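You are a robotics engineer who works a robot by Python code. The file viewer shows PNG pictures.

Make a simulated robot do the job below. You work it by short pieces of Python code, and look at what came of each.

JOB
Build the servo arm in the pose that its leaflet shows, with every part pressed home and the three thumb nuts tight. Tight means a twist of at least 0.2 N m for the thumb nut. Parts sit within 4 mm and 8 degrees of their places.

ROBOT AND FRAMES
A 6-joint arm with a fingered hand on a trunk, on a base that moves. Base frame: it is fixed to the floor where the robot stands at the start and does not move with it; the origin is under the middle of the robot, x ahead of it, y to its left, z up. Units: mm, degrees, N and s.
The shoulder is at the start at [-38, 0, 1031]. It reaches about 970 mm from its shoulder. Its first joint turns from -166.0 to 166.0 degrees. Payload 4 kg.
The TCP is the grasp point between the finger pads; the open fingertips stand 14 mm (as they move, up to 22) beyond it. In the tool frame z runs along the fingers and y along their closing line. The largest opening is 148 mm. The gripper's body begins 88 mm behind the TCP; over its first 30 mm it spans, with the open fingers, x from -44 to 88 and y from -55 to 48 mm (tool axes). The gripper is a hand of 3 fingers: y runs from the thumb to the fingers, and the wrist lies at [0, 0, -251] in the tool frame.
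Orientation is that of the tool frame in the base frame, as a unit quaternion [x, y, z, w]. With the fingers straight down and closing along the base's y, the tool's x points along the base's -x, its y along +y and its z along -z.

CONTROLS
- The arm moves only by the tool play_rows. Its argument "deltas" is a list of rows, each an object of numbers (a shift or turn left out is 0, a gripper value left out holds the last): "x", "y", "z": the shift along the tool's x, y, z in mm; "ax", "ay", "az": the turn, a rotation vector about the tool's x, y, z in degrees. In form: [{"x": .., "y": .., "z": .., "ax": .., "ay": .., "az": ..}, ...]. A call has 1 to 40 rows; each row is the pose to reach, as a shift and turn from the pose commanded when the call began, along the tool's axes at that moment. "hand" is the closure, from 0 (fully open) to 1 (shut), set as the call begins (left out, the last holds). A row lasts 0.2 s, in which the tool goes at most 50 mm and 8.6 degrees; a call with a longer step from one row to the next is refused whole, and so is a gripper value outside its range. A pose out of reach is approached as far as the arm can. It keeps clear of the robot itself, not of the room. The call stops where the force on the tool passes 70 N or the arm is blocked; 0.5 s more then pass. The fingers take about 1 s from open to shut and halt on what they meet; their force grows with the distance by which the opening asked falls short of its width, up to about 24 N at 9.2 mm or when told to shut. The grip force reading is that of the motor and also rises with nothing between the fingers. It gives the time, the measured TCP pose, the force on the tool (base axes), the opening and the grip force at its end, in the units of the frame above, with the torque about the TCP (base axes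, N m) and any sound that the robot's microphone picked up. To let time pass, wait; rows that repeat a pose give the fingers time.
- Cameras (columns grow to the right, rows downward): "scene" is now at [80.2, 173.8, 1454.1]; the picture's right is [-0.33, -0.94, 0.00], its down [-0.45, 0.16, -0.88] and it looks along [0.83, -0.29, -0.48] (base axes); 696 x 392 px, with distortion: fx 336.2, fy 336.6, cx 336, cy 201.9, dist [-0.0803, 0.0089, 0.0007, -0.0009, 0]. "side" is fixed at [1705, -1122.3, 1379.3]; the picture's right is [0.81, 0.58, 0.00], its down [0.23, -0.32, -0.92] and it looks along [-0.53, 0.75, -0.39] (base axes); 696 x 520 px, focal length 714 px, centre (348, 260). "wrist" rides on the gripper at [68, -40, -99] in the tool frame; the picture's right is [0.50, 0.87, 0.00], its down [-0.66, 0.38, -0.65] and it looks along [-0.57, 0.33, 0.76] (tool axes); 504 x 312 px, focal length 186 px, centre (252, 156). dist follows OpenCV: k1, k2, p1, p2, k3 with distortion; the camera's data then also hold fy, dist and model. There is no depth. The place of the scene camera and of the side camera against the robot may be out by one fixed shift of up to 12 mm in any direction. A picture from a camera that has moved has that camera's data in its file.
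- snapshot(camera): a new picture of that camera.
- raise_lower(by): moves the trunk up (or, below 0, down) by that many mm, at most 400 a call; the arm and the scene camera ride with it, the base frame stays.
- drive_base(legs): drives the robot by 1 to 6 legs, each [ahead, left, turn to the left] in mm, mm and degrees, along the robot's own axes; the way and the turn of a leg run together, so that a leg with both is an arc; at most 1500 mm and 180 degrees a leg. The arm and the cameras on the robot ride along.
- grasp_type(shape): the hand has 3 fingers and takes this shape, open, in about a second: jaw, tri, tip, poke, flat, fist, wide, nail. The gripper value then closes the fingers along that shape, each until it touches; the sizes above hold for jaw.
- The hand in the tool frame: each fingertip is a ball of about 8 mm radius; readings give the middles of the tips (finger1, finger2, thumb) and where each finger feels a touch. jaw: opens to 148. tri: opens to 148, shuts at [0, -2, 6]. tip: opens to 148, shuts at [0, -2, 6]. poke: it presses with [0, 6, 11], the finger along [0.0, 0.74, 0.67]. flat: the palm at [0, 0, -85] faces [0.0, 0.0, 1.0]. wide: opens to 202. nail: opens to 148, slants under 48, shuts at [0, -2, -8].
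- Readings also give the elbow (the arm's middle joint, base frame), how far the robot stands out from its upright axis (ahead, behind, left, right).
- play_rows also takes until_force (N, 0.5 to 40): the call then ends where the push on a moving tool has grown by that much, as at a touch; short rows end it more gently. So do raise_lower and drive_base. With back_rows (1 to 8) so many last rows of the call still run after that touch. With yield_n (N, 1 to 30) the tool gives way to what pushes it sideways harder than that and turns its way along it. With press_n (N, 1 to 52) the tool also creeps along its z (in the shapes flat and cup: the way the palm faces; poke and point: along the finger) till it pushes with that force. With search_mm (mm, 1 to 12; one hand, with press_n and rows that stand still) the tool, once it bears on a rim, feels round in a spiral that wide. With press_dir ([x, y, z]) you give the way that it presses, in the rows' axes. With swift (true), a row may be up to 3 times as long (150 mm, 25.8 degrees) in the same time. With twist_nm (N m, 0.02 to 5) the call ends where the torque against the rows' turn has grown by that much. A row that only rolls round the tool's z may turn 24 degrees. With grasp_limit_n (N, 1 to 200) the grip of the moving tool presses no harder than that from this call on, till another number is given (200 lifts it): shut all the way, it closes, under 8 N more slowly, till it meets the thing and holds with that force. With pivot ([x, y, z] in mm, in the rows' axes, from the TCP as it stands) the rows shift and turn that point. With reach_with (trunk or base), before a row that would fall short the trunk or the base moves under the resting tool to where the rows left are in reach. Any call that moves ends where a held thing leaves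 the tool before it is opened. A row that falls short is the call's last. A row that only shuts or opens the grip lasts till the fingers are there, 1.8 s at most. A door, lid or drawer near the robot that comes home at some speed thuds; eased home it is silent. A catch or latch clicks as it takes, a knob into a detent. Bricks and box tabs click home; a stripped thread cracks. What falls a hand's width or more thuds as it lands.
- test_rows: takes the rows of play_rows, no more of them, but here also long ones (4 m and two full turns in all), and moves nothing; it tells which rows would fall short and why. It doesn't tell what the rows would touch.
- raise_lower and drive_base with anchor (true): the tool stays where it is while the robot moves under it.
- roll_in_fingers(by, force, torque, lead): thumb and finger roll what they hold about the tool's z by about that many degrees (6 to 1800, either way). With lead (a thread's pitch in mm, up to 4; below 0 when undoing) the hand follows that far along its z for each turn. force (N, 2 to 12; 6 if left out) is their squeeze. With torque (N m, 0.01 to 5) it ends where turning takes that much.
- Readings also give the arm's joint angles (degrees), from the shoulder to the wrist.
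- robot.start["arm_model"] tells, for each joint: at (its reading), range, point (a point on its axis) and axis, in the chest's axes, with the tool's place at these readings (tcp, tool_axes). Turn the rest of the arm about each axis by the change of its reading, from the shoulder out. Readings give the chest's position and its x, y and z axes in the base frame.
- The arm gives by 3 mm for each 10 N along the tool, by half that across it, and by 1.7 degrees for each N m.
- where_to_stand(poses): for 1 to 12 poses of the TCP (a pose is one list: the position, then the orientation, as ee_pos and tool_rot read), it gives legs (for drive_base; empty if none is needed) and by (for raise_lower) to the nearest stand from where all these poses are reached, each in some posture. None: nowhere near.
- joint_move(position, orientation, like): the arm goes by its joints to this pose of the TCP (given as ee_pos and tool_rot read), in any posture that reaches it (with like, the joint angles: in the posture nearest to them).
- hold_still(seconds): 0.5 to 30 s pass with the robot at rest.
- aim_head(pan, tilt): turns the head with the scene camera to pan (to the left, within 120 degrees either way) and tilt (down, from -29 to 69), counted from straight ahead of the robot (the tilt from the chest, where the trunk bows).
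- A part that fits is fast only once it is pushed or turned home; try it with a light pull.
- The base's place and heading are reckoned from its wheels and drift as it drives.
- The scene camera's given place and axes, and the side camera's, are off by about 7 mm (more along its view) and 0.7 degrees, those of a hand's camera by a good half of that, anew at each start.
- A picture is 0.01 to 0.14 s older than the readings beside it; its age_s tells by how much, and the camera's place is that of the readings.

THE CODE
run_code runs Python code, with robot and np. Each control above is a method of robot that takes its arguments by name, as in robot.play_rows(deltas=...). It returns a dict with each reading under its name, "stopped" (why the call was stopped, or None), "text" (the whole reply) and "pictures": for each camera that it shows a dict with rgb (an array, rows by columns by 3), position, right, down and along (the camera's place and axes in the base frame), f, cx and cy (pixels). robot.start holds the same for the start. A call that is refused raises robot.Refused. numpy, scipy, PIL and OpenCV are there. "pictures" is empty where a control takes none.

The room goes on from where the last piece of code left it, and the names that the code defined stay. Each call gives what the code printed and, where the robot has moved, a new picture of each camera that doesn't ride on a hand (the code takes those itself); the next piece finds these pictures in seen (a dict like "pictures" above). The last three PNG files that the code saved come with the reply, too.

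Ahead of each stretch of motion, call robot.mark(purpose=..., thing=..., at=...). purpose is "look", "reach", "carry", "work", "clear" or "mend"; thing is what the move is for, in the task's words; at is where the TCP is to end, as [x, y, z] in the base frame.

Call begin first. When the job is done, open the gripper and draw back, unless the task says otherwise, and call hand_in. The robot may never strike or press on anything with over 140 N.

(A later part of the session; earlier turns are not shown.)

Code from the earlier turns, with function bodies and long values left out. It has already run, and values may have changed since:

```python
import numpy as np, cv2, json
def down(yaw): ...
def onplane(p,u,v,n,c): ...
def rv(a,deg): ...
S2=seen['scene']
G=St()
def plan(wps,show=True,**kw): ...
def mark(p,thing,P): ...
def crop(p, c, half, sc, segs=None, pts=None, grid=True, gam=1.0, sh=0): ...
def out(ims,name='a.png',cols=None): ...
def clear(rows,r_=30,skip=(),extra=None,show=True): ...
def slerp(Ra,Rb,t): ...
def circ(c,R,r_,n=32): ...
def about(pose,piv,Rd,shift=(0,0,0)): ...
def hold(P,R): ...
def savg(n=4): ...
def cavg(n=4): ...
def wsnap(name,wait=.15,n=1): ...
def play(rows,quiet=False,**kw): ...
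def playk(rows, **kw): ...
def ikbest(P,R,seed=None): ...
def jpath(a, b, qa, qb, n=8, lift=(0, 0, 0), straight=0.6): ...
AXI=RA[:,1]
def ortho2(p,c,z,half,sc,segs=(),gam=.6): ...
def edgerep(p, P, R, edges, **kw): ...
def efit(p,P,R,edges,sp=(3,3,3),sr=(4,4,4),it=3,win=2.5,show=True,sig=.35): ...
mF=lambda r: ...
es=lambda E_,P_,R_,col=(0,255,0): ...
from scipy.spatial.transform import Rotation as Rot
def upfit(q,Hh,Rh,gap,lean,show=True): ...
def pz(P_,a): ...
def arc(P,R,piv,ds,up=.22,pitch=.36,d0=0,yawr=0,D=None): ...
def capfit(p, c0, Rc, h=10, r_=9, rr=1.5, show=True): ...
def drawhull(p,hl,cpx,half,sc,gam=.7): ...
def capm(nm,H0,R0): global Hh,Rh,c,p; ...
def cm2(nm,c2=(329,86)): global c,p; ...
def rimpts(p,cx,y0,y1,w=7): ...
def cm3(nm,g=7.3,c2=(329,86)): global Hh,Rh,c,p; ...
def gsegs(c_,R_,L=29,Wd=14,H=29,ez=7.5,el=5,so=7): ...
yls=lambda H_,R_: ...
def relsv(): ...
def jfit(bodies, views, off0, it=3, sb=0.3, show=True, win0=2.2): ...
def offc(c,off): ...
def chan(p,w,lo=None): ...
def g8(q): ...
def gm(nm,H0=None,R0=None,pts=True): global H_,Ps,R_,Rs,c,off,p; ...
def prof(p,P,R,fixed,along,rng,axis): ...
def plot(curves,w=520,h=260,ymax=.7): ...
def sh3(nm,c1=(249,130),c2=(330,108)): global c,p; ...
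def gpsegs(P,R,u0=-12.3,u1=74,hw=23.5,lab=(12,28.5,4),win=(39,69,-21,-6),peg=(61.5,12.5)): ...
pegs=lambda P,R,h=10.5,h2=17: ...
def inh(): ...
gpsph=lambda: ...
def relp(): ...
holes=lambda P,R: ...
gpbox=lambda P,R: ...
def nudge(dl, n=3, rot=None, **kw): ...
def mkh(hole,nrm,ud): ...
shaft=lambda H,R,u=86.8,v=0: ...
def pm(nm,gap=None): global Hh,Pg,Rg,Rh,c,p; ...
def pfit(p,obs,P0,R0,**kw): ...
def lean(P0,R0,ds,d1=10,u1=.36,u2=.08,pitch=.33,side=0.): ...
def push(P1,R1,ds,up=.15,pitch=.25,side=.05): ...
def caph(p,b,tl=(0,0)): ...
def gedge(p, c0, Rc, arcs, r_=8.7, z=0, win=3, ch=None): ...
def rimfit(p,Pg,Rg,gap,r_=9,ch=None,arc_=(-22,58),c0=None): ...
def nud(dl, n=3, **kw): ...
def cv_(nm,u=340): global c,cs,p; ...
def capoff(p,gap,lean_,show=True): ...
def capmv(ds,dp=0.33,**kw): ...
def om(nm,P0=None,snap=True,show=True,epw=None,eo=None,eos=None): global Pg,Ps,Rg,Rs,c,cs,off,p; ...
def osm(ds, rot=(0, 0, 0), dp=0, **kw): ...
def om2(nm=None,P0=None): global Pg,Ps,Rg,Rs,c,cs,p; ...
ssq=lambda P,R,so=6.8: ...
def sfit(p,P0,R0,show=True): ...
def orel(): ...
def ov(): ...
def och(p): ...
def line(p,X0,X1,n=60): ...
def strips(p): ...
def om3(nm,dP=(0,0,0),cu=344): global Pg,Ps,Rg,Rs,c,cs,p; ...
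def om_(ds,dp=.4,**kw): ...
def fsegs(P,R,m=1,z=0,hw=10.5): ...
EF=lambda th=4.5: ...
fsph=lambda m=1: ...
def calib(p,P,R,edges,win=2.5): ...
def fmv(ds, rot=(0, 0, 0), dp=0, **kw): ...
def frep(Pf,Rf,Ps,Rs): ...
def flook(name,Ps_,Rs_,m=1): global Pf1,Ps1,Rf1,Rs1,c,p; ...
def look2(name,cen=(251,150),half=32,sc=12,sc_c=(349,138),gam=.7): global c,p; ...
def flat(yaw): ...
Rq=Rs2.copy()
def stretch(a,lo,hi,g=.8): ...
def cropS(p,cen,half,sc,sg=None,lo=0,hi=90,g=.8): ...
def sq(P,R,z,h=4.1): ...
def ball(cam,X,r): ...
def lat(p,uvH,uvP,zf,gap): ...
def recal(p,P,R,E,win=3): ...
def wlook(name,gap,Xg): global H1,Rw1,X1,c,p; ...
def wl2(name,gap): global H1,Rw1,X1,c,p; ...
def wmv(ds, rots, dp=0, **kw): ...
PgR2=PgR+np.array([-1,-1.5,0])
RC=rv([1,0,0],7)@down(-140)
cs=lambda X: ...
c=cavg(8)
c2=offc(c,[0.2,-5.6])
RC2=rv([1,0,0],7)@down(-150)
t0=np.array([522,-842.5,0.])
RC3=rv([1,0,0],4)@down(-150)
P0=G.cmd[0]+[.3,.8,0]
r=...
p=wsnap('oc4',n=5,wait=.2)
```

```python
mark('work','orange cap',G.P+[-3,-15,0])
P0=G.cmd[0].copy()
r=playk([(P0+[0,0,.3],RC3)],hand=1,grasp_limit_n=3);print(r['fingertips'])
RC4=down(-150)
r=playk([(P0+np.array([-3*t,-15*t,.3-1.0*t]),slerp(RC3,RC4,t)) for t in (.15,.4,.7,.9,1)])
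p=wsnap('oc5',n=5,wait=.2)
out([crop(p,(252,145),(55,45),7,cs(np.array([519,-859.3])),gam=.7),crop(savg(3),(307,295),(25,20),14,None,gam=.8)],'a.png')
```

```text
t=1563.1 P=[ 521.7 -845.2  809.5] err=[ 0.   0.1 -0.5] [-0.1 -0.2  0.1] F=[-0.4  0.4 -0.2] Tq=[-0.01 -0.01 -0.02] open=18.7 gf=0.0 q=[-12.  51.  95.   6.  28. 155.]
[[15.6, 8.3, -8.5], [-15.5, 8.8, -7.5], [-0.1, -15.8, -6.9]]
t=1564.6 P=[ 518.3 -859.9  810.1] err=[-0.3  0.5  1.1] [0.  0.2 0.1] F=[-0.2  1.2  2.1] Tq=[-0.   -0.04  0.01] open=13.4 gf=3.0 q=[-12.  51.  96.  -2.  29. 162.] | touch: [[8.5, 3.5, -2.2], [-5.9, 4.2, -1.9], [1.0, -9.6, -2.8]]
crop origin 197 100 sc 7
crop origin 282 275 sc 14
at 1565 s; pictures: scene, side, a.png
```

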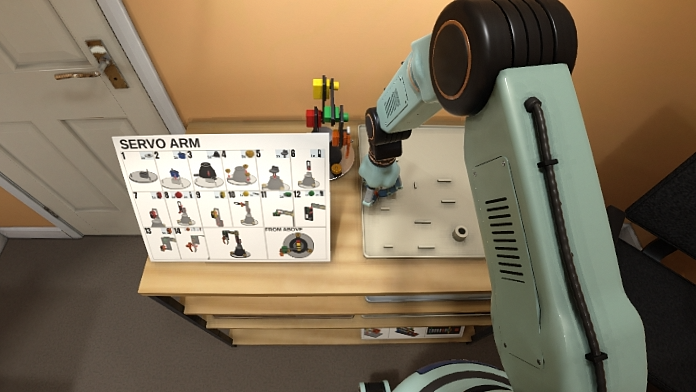

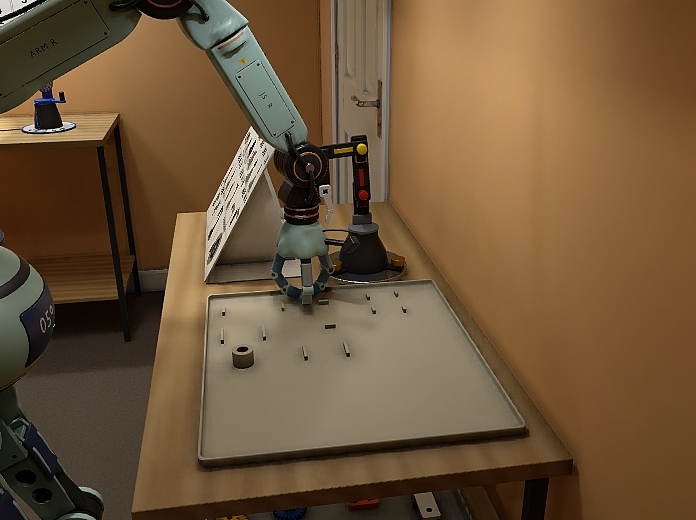

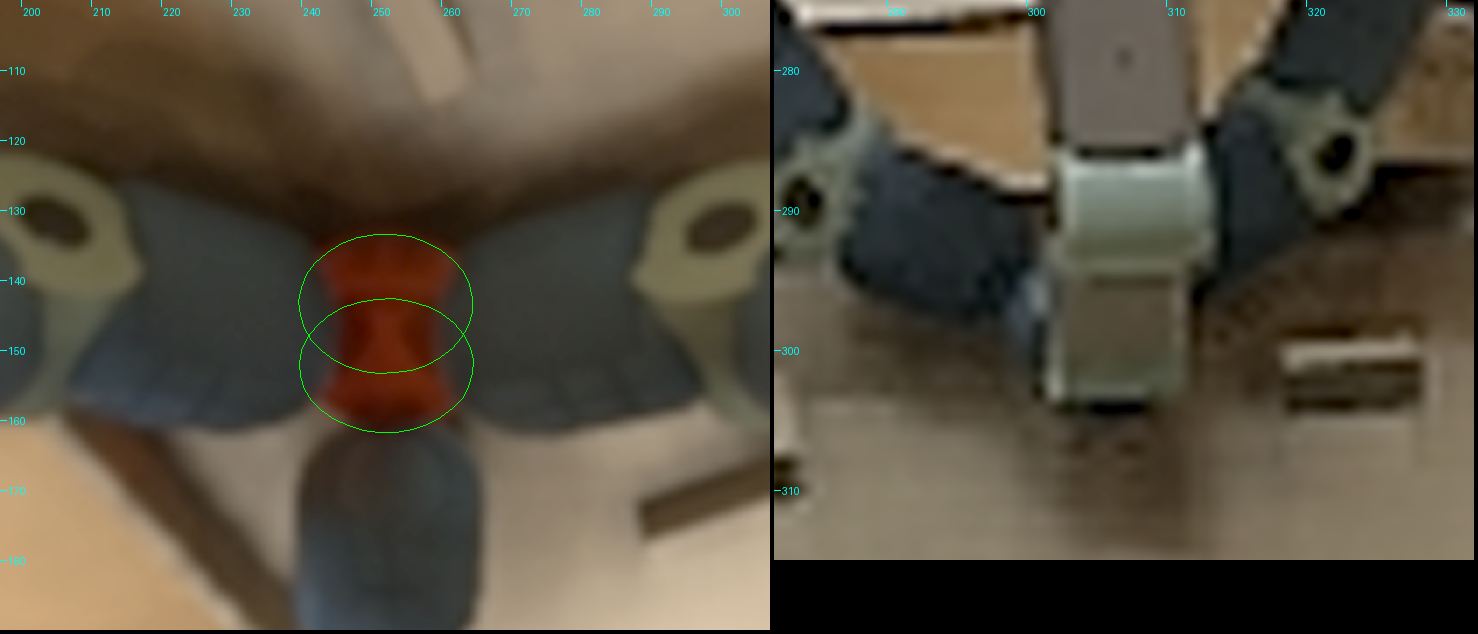

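```python
mark('reach','orange cap',np.r_[G.cmd[0][:2],805.5])
P0=G.cmd[0].copy()
r=playk([(P0+[0,0,.5],RC4)]*2,hand=1-29/148,grasp_limit_n=6)
r=play([(np.r_[P0[:2],z],RC4) for z in (807.5,806,805,805)],until_force=2.2);print(r['stopped'],r.get('touch'))
r=playk([G.cmd]*2,hand=1,grasp_limit_n=5);print(r['fingertips'])
p=wsnap('oc6',n=5,wait=.2)
out([crop(p,(252,145),(45,40),8,cs(G.P),gam=.7)],'a.png')
```

```text
t=1565.7 P=[ 517.1 -858.7  809.5] err=[-1.5  1.7  0. ] [-0.   0.3  0.1] F=[0.1 0.1 0.5] Tq=[ 0.04 -0.02  0.  ] open=28.8 gf=0.1 q=[-12.  51.  96.  -2.  29. 162.]
t=1566.7 P=[ 517.2 -858.3  804.5] err=[-1.5  2.  -0.5] [-0.   0.3  0.1] F=[-0.3 -0.8  0.2] Tq=[ 0.    0.01 -0.01] open=29.1 gf=0.0 q=[-12.  52.  95.  -2.  29. 162.]
None None
t=1568.3 P=[ 517.1 -858.2  804.6] err=[-0.1  0.1  0.1] [ 0. -0. -0.] F=[-0.4 -0.1  0.3] Tq=[ 0.    0.01 -0.04] open=15.3 gf=4.8 q=[-12.  52.  95.  -2.  29. 162.] | mean force: [-0.1, 0.01, 0.03] | touch: [[8.1, 4.1, -8.0], [-6.6, 4.2, -8.9], [0.6, -9.6, -8.7]]
[[13.4, 6.3, -8.0], [-13.0, 6.5, -8.8], [-0.1, -15.6, -9.6]]
crop origin 207 105 sc 8
at 1568 s; pictures: scene, side, a.png
```

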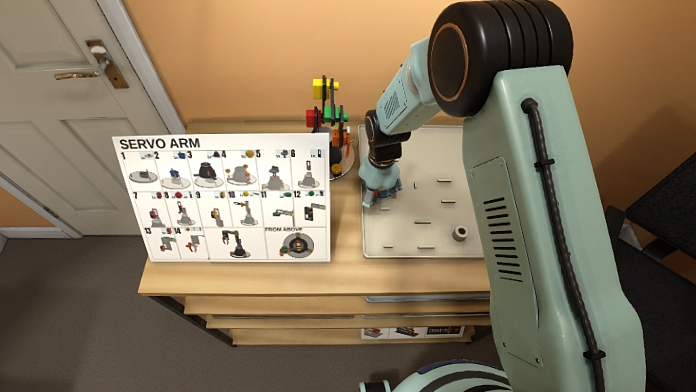

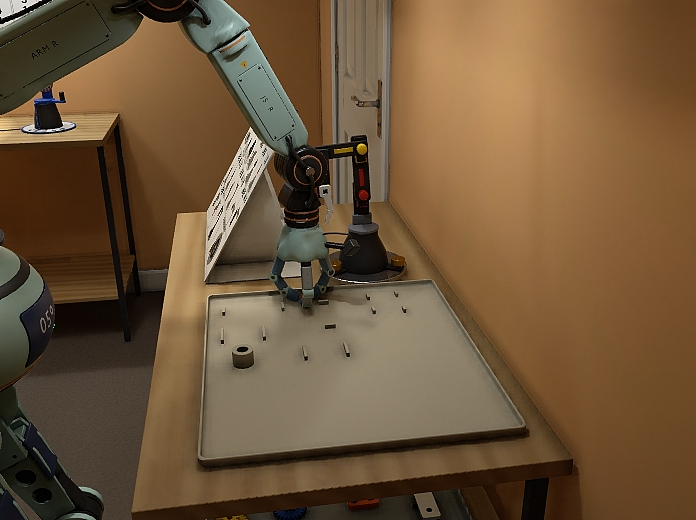

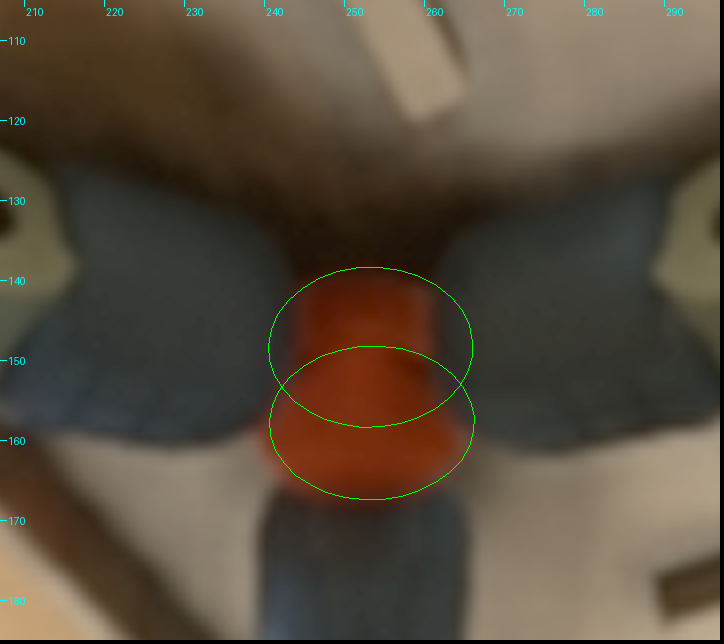

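```python
seat=PgR2+Rq@np.array([59.4,-12,17.4]);print(seat)
RI=np.array([Rq[:,1],Rq[:,0],-Rq[:,2]]).T
b2=(seat+Rq[:,2]*34+Rq[:,0]*1.5,RI);b=(b2[0]+Rq[:,2]*30,RI)
P0=G.cmd[0].copy();a0=(P0+[0,0,18],RC4);a=(P0+[0,-25,50],RC4)
qa=ikbest(*a,seed=np.r_[G.q[:6],155]);qb=ikbest(*b,seed=np.r_[G.q[:6],35]);print(qa.round(),qb.round(),b2[0].round(1))
wps=[a]+jpath(a,b,qa,qb,n=8,lift=(0,-25,15))+[b2]
cm=G.cmd;G.cmd=a0
rows,e=plan(wps,v=35,w=8,rnd=25);G.cmd=cm;print(len(rows),e);clear(rows,15,extra=np.array([[0,0,0,11]]));
```

```text
[ 544.86 -790.17  984.6 ]
[ -9.  45.   0.  99.  -1.  32. 160.] [14. 64.  0. 83. 79. 98. 25.] [ 544.4 -824.1  982.5]
n 20 maxerr 0.04 qmin [-11.  45.  78.  -2.  31.  24.] qmax [ 14.  64.  98.  81.  97. 161.] end [11. 64. 84. 81. 97. 24.] maxstep [ 3.  2.  4.  6.  9. 10.]
20 0.037162574637085825
n 20 maxerr 0.04 qmin [-11.  45.  78.  -2.  31.  24.] qmax [ 14.  64.  98.  81.  97. 161.] end [11. 64. 84. 81. 97. 24.] maxstep [ 3.  2.  4.  6.  9. 10.]
{'table': (24.5, 0, 39), 'leaflet': (54.8, 0, 'arm2'), 'peg': (31.2, 19, 39), 'gsv': (40.8, 0, 'arm2'), 'gpl': (43.7, 19, 39), 'gcap': (41.7, 0, 'arm2'), 'osv2': (31.5, 19, 39), 'opin': (17.0, 19, 39), 'fingers': (14.9, 19, 39)}
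at 1568 s; pictures: none, as the robot has not moved
```

```python
mark('carry','orange cap',seat)
rows2=[(P0+[0,0,z],RC4) for z in (4,10,18)]+rows
r=play(rows2)
p=wsnap('oc7',n=8,wait=.6);c=cavg(8);print(r['fingertips'])
pinS=lambda S,R:[circ(S+R[:,2]*6.3,R,3.1),sq(S,R,0,4)]
c2=offc(c,[0.2,-5.6])
out([crop(p,(252,135),(45,42),9,None,gam=.7),crop(p,(252,135),(45,42),9,pinS(seat,Rq)+[circ(G.P+G.R@[0,-1.5,2],G.R,9)],gam=.7)],'a.png')
out([crop(c2,(356,138),(22,20),16,None,gam=.8),crop(c2,(356,138),(22,20),16,pinS(seat,Rq)+[circ(G.P+G.R@[0,-1.5,2],G.R,9)],gam=.8)],'b.png')
```

```text
t=1573.4 P=[ 543.5 -825.6  982.3] err=[-1.  -1.4 -0.2] [ 0.  -0.  -0.1] F=[-0.5 -0.5 -0.4] Tq=[ 0.    0.   -0.01] open=14.5 gf=4.7 q=[11. 64. 84. 81. 97. 24.] | touch: [[8.6, 3.6, -7.5], [-7.2, 4.2, -9.1], [1.5, -10.8, -8.1]]
[[13.0, 6.0, -8.0], [-11.8, 7.5, -9.7], [-0.1, -15.6, -9.6]]
crop origin 207 93 sc 9
crop origin 207 93 sc 9
crop origin 334 118 sc 16
crop origin 334 118 sc 16
at 1573 s; pictures: scene, side, a.png, b.png
```

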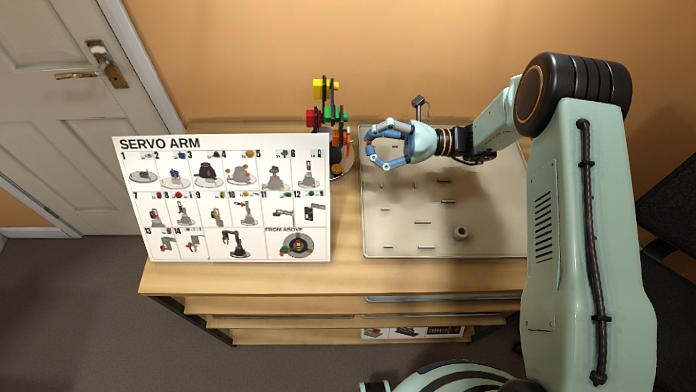

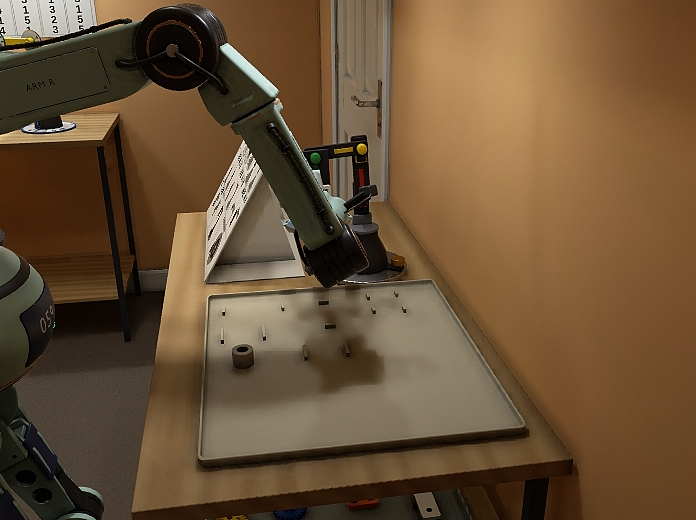

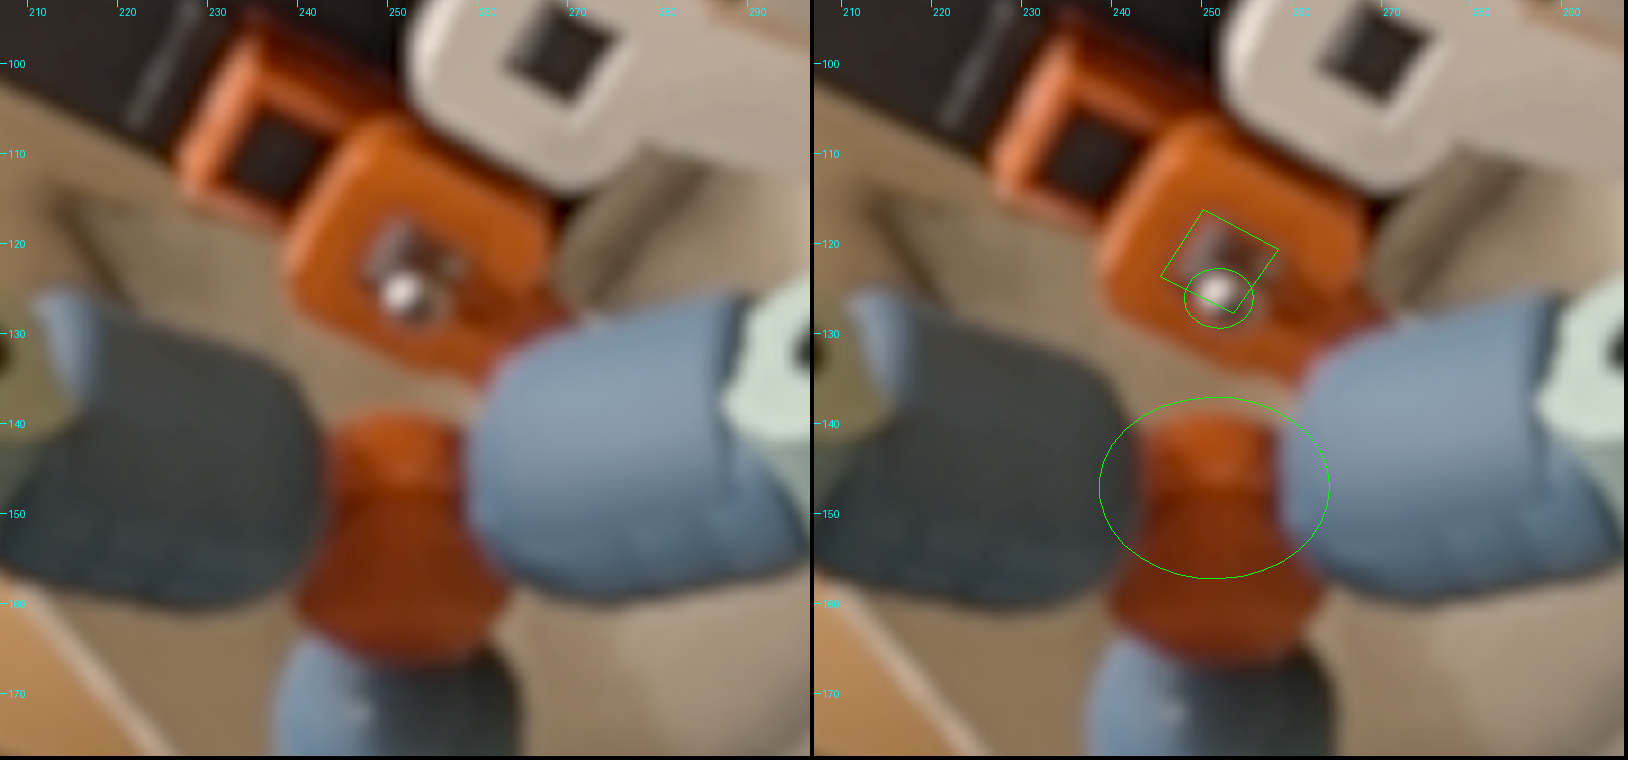

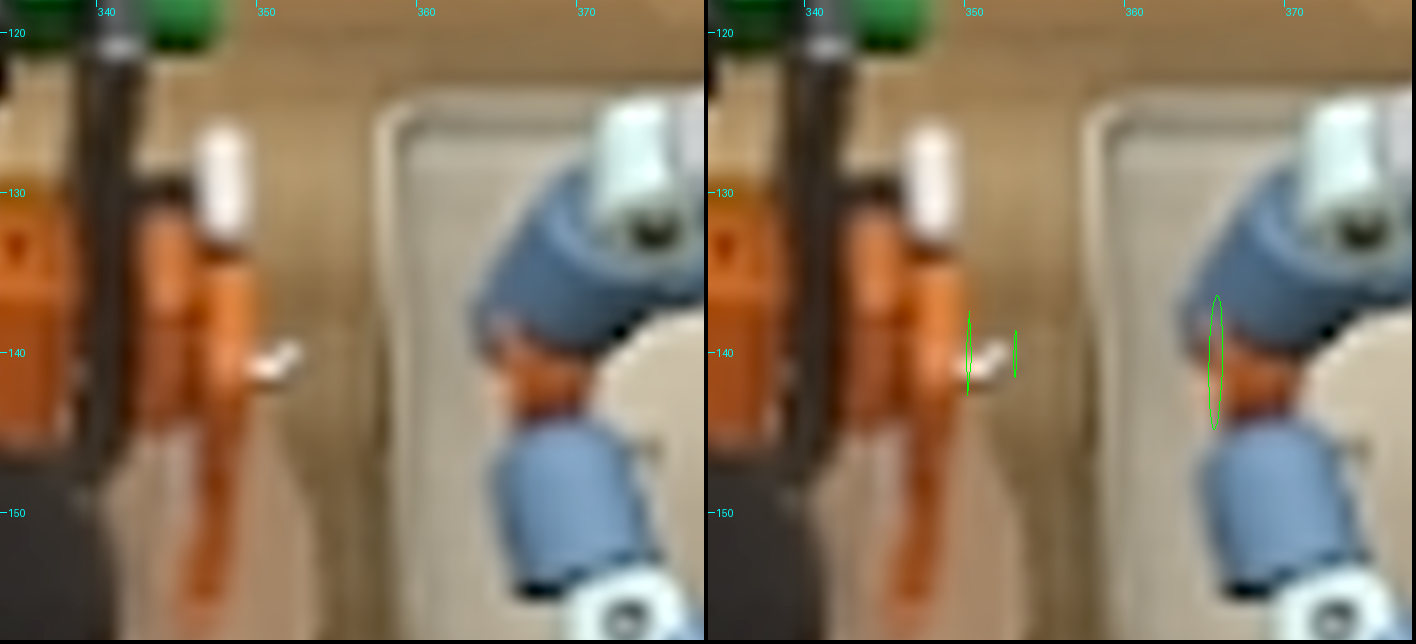

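```python
p=wsnap('oc7',n=16,wait=.1)
def arcE(r_,a0,a1,z,n,tag): 
    t=np.radians(np.linspace(a0,a1,n+1));return [((r_*np.cos(t[i]),r_*np.sin(t[i]),z),(r_*np.cos(t[i+1]),r_*np.sin(t[i+1]),z),tag) for i in range(n)]
# cap frame: axes as the plate (x down, y right, z front), origin at the base centre; the camera is at azimuth 120 deg
Rc=np.array([G.R[:,1],G.R[:,0],-G.R[:,2]]).T
ECP=arcE(9,95,145,0,5,'b')+arcE(9,95,145,9.5,5,'t')+arcE(9,215,255,9.5,4,'t')+arcE(9,280,320,9.5,4,'t')+arcE(9,345,385,9.5,4,'t')
C0=G.P+G.R@[.3,-1.3,0]
Cb,Rcb=efit(p,C0,Rc,ECP,sp=(2,.3,2),sr=(3,.1,3),win=2)
print(G.R.T@(Cb-G.P))
EO=[((-10.25,-4.5,0),(-10.25,4.5,0),'top'),((-5,-10.25,0),(5,-10.25,0),'l'),((-4.1,21.5,0),(-4.1,26.5,0),'wh0'),((4.1,21.5,0),(4.1,26.5,0),'wh1'),((-2.5,19.9,0),(2.5,19.9,0),'wh-'),((-2.5,28.1,0),(2.5,28.1,0),'wh+'),((-5,13.75,0),(5,13.75,0),'wl'),((10.25,3,0),(10.25,6,0),'bot')]
S0=Cb-Rq[:,2]*34.9;S0=onplane(p,252.6,121.8,Rq[:,2],Rq[:,2]@S0)
S1,R1=efit(p,S0,Rq,EO[1:],sp=(2,.1,2),sr=(.7,.7,.7),win=1.5);edgerep(p,S1,R1,EO,win=1.5)
print('cap base vs seat',(Rq.T@(Cb-S1)).round(2),'tilt',np.degrees(Rot.from_matrix(Rq.T@Rcb).as_rotvec()).round(1))
out([crop(p,(252,153),18,21,es(ECP,Cb,Rcb),gam=.7),crop(p,(256,115),22,17,es(EO,S1,R1)+[(s,(0,255,255)) for s in pinS(S1,R1)],gam=.7)],'a.png')
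```

```text
efit P [ 542.48 -823.    983.61] d [-1.24  2.6  -0.    1.86 -0.    0.44] +- [0.43 0.57 0.32 1.39 0.1  1.09] rms 0.34 41
[-0.98 -1.31  2.58]
efit P [ 544.28 -788.14  982.9 ] d [-0.25 -0.02 -0.86 -0.01  0.04  1.31] +- [0.12 0.1  0.22 0.68 0.51 0.96] rms 0.14 22
l -10.45(0.07,4) | wh0 -4.10(0.04,3) | wh1 4.10(0.00,3) | wh- 20.06(0.04,3) | wh+ 28.25(0.06,3) | wl 13.75(0.04,4) | bot 10.25(0.09,2)
cap base vs seat [-1.4  -1.23 34.87] tilt [-0.3  1.9  0. ]
crop origin 234 135 sc 21
crop origin 234 93 sc 17
at 1573 s; pictures: a.png
```

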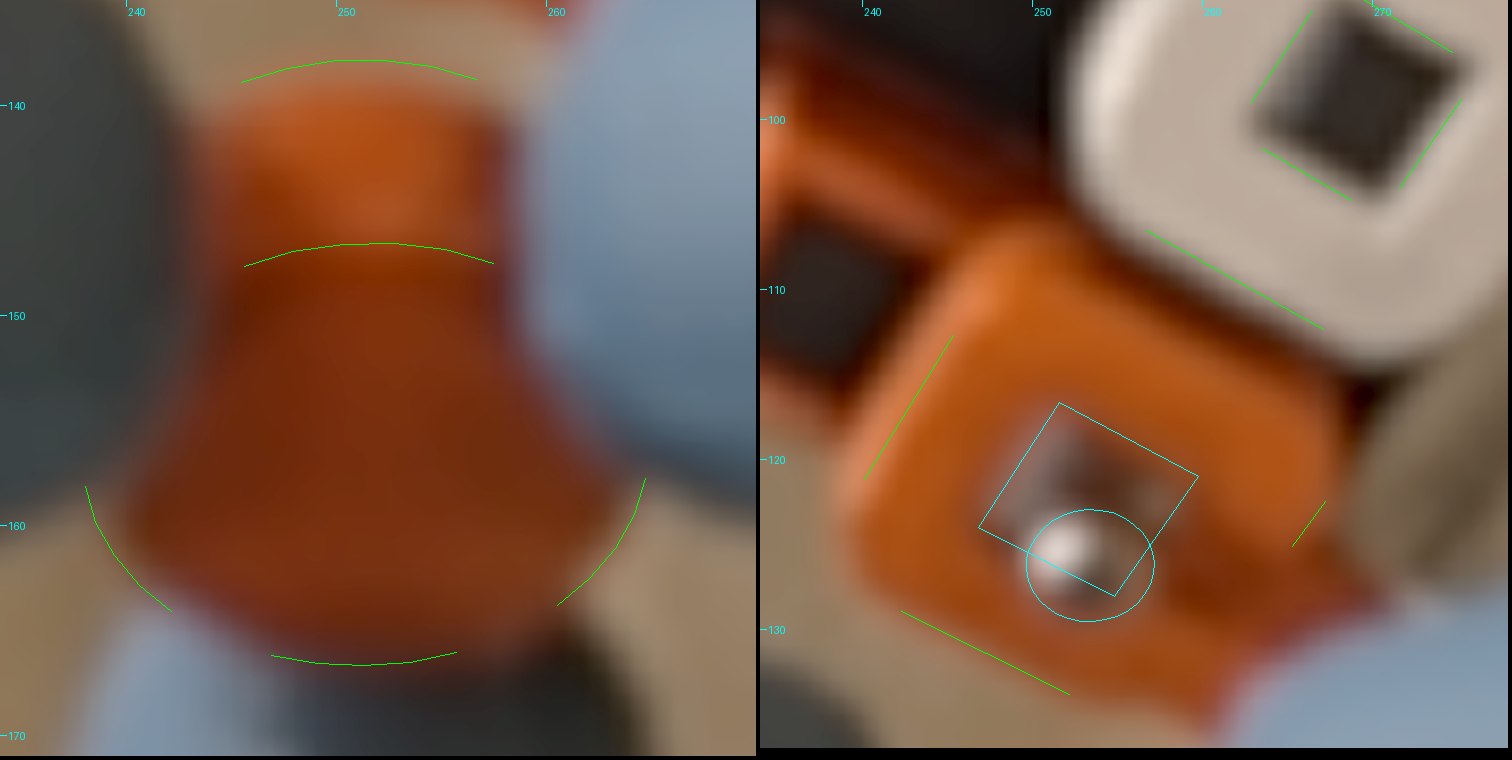

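```python
hold(Cb,Rc);CBh=G.R.T@(Cb-G.P)
def cmv(ds,dp=0,rot=(0,0,0),**kw):
    P0,R0=G.cmd;piv=P0+R0@CBh;n=len(ds)
    return playk([about((P0,R0),piv,rv([1,0,0],dp*d[2])@Rot.from_rotvec(np.radians(Rq@np.array(rot,float))*min(1,(i+1)/max(1,n-2))).as_matrix(),Rq@np.array(d,float)) for i,d in enumerate(ds)],**kw)
r=cmv([(1.0*min(1,1.5*t),1.3*min(1,1.5*t),-24.5*t) for t in (.2,.45,.7,.88,1,1)])
EO2=calib(p,S1,R1,[((-4.1,21.5,0),(-4.1,26.5,0),'wh0'),((4.1,23.5,0),(4.1,26.5,0),'wh1'),((-2.5,19.9,0),(1.5,19.9,0),'wh-'),((-2.5,28.1,0),(2.5,28.1,0),'wh+'),((-6,13.75,0),(1,13.75,0),'wl'),((-10.25,19,0),(-10.25,29,0),'wt')],win=1.5)
def clook(name,gap,ed=None):
    global p,c,S2,C2
    p=wsnap(name,n=12,wait=.3);c=cavg(8)
    Rc=np.array([G.R[:,1],G.R[:,0],-G.R[:,2]]).T;ed=ed or EO2
    C2,R_=efit(p,G.P+G.R@CBh,Rc,ECP[5:],sp=(2,.05,2),sr=(.3,.1,.3),win=1.5)
    S2,R2=efit(p,C2-Rc[:,2]*gap,Rc,ed,sp=(3,.05,3),sr=(.7,.7,.7),win=2.5)
    print('cap in hand',(G.R.T@(C2-G.P)).round(2),'cap base vs seat',(Rc.T@(C2-S2)).round(2))
    out([crop(p,(262,135),(38,36),10,es(ECP,C2,R_)+es(ed,S2,R2,(0,255,255)),gam=.7),crop(c,(352,138),(18,20),18,None,gam=.8)],'a.png')
C7,_=efit(p,Cb,Rc,ECP[5:],sp=(2,.05,2),sr=(.3,.1,.3),win=1.5);print('ref',(p['R'].T@(C7-p['P'])).round(2),(Rq.T@(C7-S1)).round(2))
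clook('oc8',10.5)
```

```text
t=1574.7 P=[ 545.8 -800.5  982.2] err=[ 0.1 -0.1  0.3] [-0.  -0.1  0. ] F=[ 0.1  0.6 -0.5] Tq=[0.   0.03 0.02] open=15.5 gf=4.9 q=[ 8. 64. 85. 83. 95. 24.] | touch: [[7.5, 2.7, -9.5], [-8.0, 3.4, -8.9], [0.4, -9.9, -8.7]]
wh0 ((np.float64(-4.1), np.float64(21.5), np.float64(0.0)), (np.float64(-4.1), np.float64(26.5), np.float64(0.0))) 0.03
wh1 ((np.float64(4.1), np.float64(23.5), np.float64(0.0)), (np.float64(4.1), np.float64(26.5), np.float64(0.0))) 0.04
wh- ((np.float64(-2.5), np.float64(19.98), np.float64(0.0)), (np.float64(1.5), np.float64(19.98), np.float64(0.0))) 0.04
wh+ ((np.float64(-2.5), np.float64(28.18), np.float64(0.0)), (np.float64(2.5), np.float64(28.18), np.float64(0.0))) 0.06
wl ((np.float64(-6.0), np.float64(13.67), np.float64(0.0)), (np.float64(1.0), np.float64(13.67), np.float64(0.0))) 0.03
lost wt
efit P [ 542.62 -822.99  983.44] d [ 0.14  0.01 -0.17  0.2  -0.   -0.2 ] +- [0.12 0.05 0.1  0.38 0.1  0.37] rms 0.33 31
ref [-0.85 -1.13  2.59] [-1.23 -1.1  34.86]
efit P [ 544.45 -797.91  983.19] d [-0.35 -0.   -0.32 -0.02 -0.    0.14] +- [0.13 0.05 0.1  0.3  0.1  0.34] rms 0.53 25
efit P [ 544.16 -787.42  983.13] d [-0.44 -0.   -0.26  0.02 -0.17  0.12] +- [0.14 0.05 0.32 0.69 0.68 0.69] rms 0.14 14
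cap in hand [-1.34 -1.01  2.57] cap base vs seat [-0.24  0.45 10.49]
crop origin 224 99 sc 10
crop origin 334 118 sc 18
at 1575 s; pictures: scene, side, a.png
```

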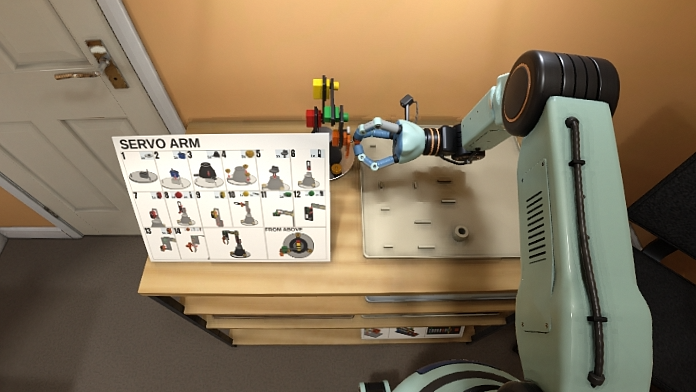

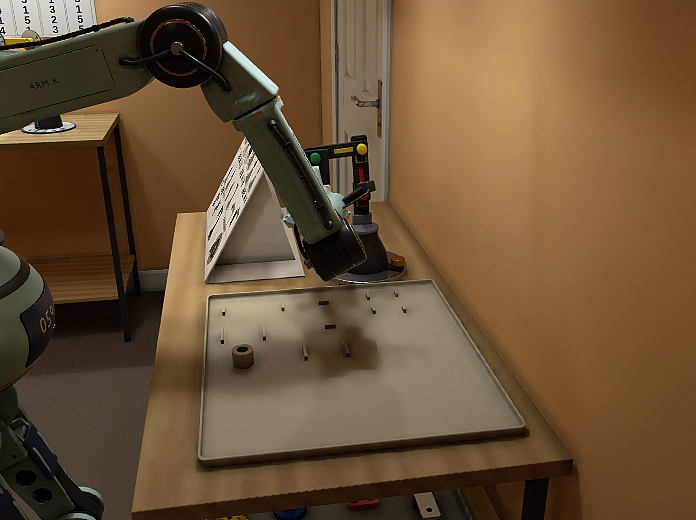

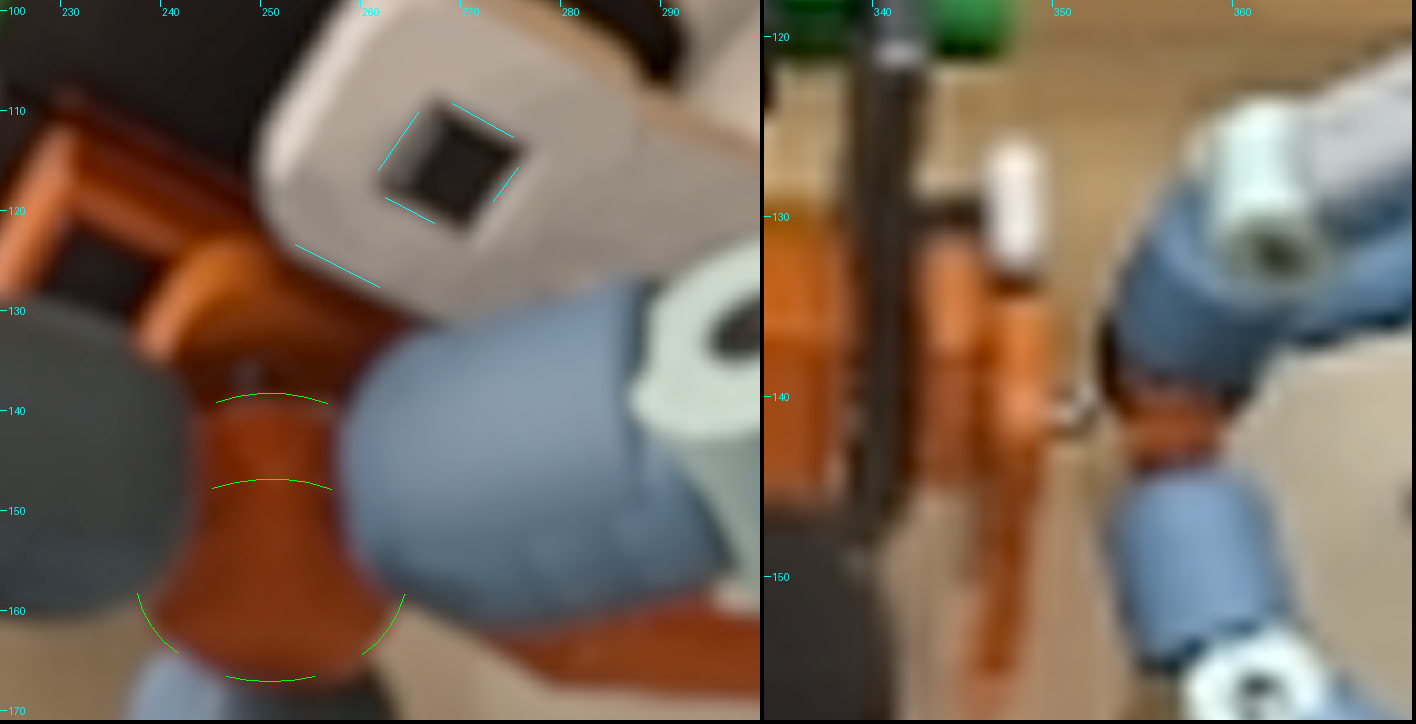

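```python
mark('work','orange cap',G.P+AXI*20)
r=cmv([(-.2*min(1,2*t),0,-8*t) for t in (.25,.45,.65,.85,1,1,1,1)])
print(mF(r))
clook('oc9',3,ed=EO2[:4])
```

```text
t=1576.4 P=[ 546.3 -792.9  982.7] err=[ 0.6 -0.6  0.5] [ 0. -0. -0.] F=[-0.  -0.7 -0.4] Tq=[ 0.02  0.01 -0.04] open=15.8 gf=5.0 q=[ 8. 63. 85. 84. 95. 24.] | mean force: [0.44, -0.33, -0.24] | touch: [[8.4, 2.6, -9.0], [-6.3, 3.9, -9.6], [0.3, -10.2, -8.9]]
[ 0.07 -0.54 -0.24]
efit P [ 544.98 -790.35  983.3 ] d [-0.36 -0.01 -0.71 -0.02 -0.    0.17] +- [0.15 0.05 0.11 0.3  0.1  0.36] rms 0.56 26
efit P [ 544.99 -787.35  983.4 ] d [-0.04  0.    0.05 -0.03  0.09 -0.06] +- [0.25 0.05 3.   0.7  0.7  0.7 ] rms 0.41 5
cap in hand [-1.37 -0.62  2.56] cap base vs seat [0.05 0.04 3.  ]
crop origin 224 99 sc 10
crop origin 334 118 sc 18
at 1576 s; pictures: scene, side, a.png
```

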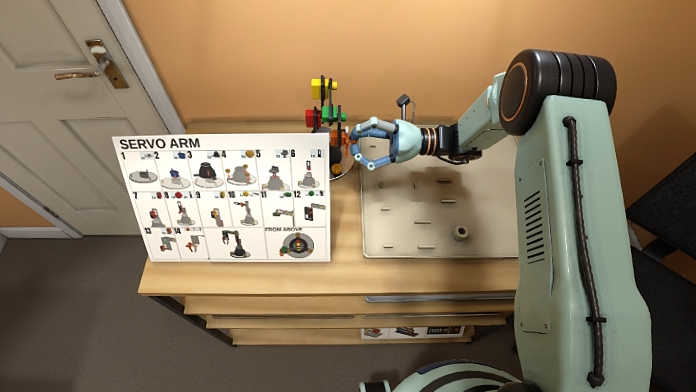

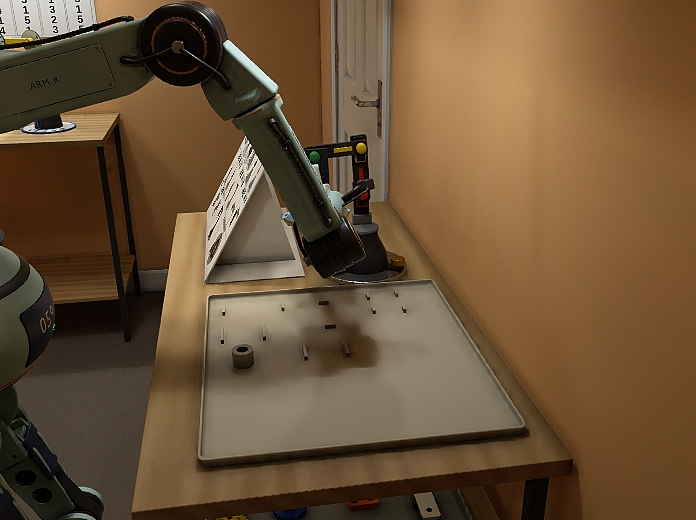

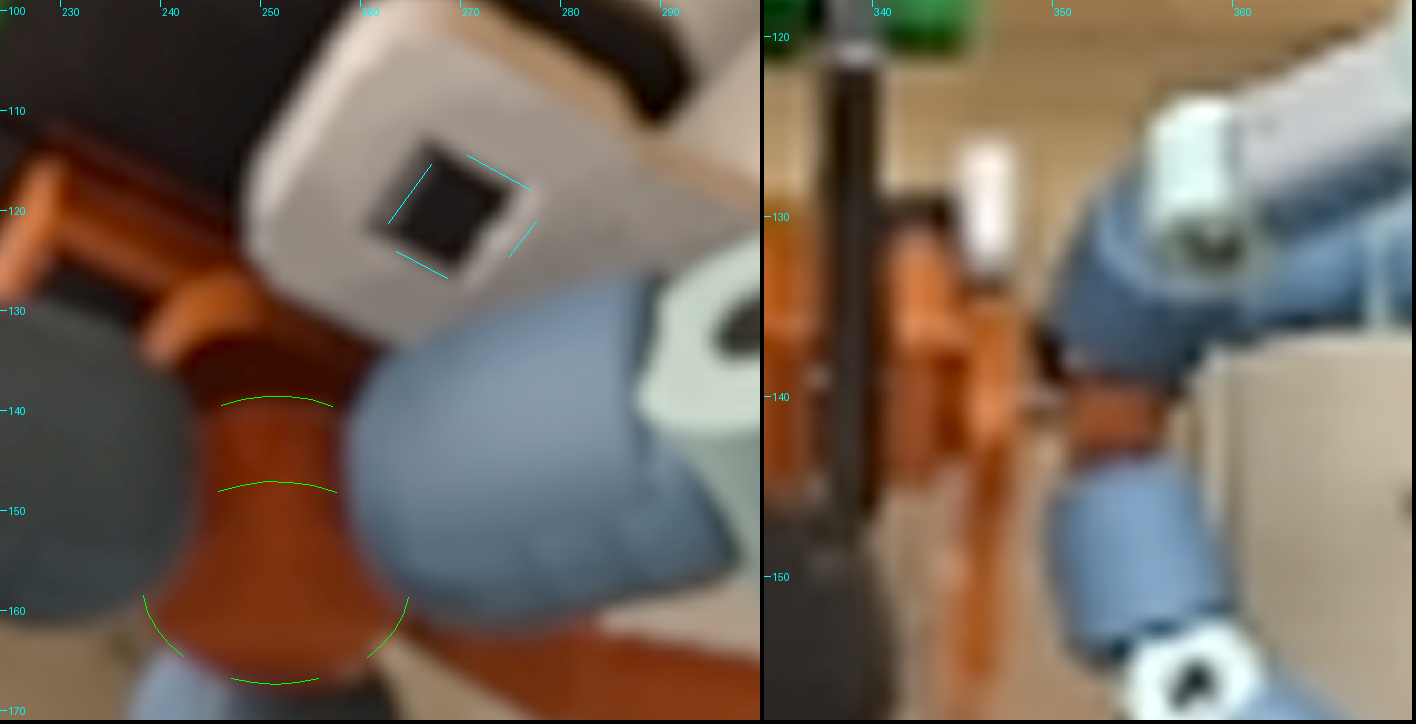

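```python
def clook2(gap,ed,uvw,show=True):
    global S2,C2
    Rc=np.array([p['R'][:,1],p['R'][:,0],-p['R'][:,2]]).T
    C2,R_=efit(p,p['P']+p['R']@CBh,Rc,ECP[5:],sp=(2,.05,2),sr=(.3,.1,.3),win=1.5)
    Wh=onplane(p,uvw[0],uvw[1],Rc[:,2],Rc[:,2]@C2-gap)
    S2,R2=efit(p,Wh-Rc[:,1]*24.05,Rc,ed,sp=(3,.05,3),sr=(.7,.7,.7),win=1.5)
    print('cap in hand',(p['R'].T@(C2-p['P'])).round(2),'cap base vs seat',(Rc.T@(C2-S2)).round(2))
    return R_,R2
p=wsnap('oc9',n=20,wait=.1)
R_,R2=clook2(6.3,EO2,(267.9,119.6))
def oimg(p,cen,half,sc,sg=None,lo=0,hi=160):
    q=dict(p);a=p['rgb'].astype(float);q['rgb']=np.repeat(stretch(a[:,:,0],lo,hi,1)[:,:,None],3,2);return crop(q,cen,half,sc,sg)
sg=es(ECP,C2,R_)+es(EO2,S2,R2,(0,255,255))+[(s,(255,0,255)) for s in pinS(S2,R2)]+[circ(C2,R_,3.3)]
out([oimg(p,(256,142),30,13),oimg(p,(256,142),30,13,sg)],'a.png')
```

```text
efit P [ 544.96 -790.35  983.27] d [-0.38 -0.01 -0.74  0.03 -0.    0.16] +- [0.14 0.05 0.12 0.3  0.1  0.35] rms 0.6 26
efit P [ 543.62 -784.05  984.  ] d [-0.11 -0.   -0.14 -0.03  0.02  0.06] +- [0.14 0.05 0.31 0.69 0.65 0.68] rms 0.1 14
cap in hand [-1.39 -0.59  2.56] cap base vs seat [0.68 1.4  6.29]
crop origin 226 112 sc 13
crop origin 226 112 sc 13
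at 1576 s; pictures: a.png
```

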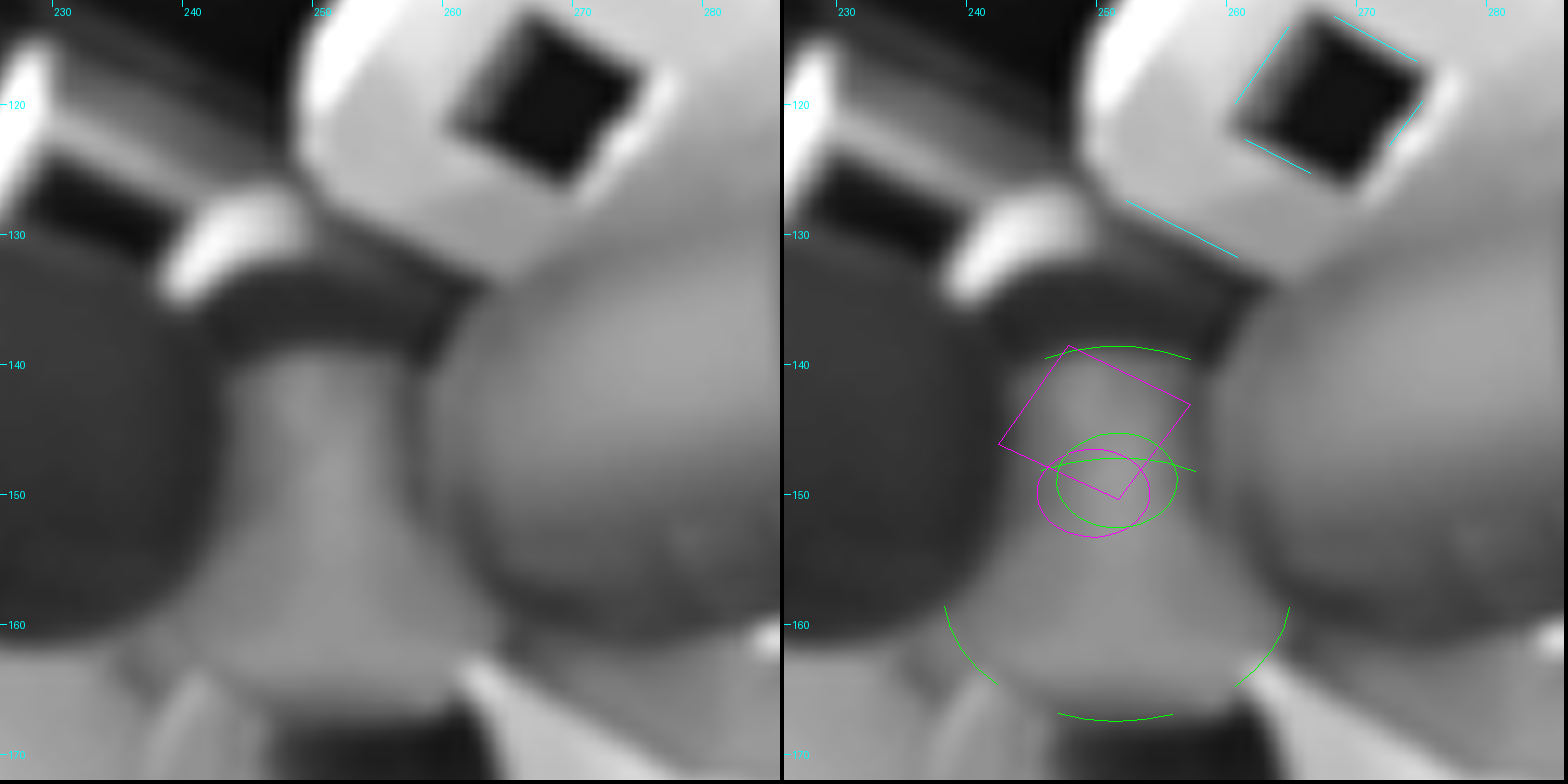

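```python
r=cmv([(-1.1*t,-1.9*t,0) for t in (.25,.5,.75,1,1,1,1)],rot=(0,-1.2,0))
print(mF(r))
def cl3(name,gap,uvw):
    global p,c
    p=wsnap(name,n=16,wait=.3);c=cavg(8)
    R_,R2=clook2(gap,EO2,uvw)
    sg=es(ECP,C2,R_)+es(EO2,S2,R2,(0,255,255))+[(s,(255,0,255)) for s in pinS(S2,R2)]+[circ(C2,R_,3.3)]
    out([oimg(p,(256,142),30,12,sg),crop(c,(350,138),(18,20),18,None,gam=.8)],'a.png')
cl3('oc10',6.3,(269,119.6))
```

```text
t=1577.9 P=[ 543.9 -792.7  984. ] err=[ 0.1 -0.3  0.7] [ 0.3 -0.1  0.1] F=[-0.3  0.1 -0.1] Tq=[0.02 0.04 0.02] open=15.8 gf=4.9 q=[ 8. 62. 86. 84. 94. 24.] | mean force: [-0.14, -0.11, -0.04] | touch: [[8.3, 2.5, -9.4], [-6.9, 3.8, -8.7], [0.4, -9.7, -9.4]]
[-0.18  0.02 -0.04]
efit P [ 542.44 -790.11  984.5 ] d [-0.43 -0.   -0.77  0.06 -0.    0.1 ] +- [0.15 0.05 0.12 0.31 0.1  0.32] rms 0.56 25
efit P [ 542.75 -783.8   984.01] d [ 1.1  -0.   -0.67  0.02 -0.2   0.25] +- [0.16 0.05 0.34 0.69 0.7  0.74] rms 0.23 14
cap in hand [-1.44 -0.56  2.57] cap base vs seat [-0.52 -0.2   6.31]
crop origin 226 112 sc 12
crop origin 332 118 sc 18
at 1578 s; pictures: scene, side, a.png
```

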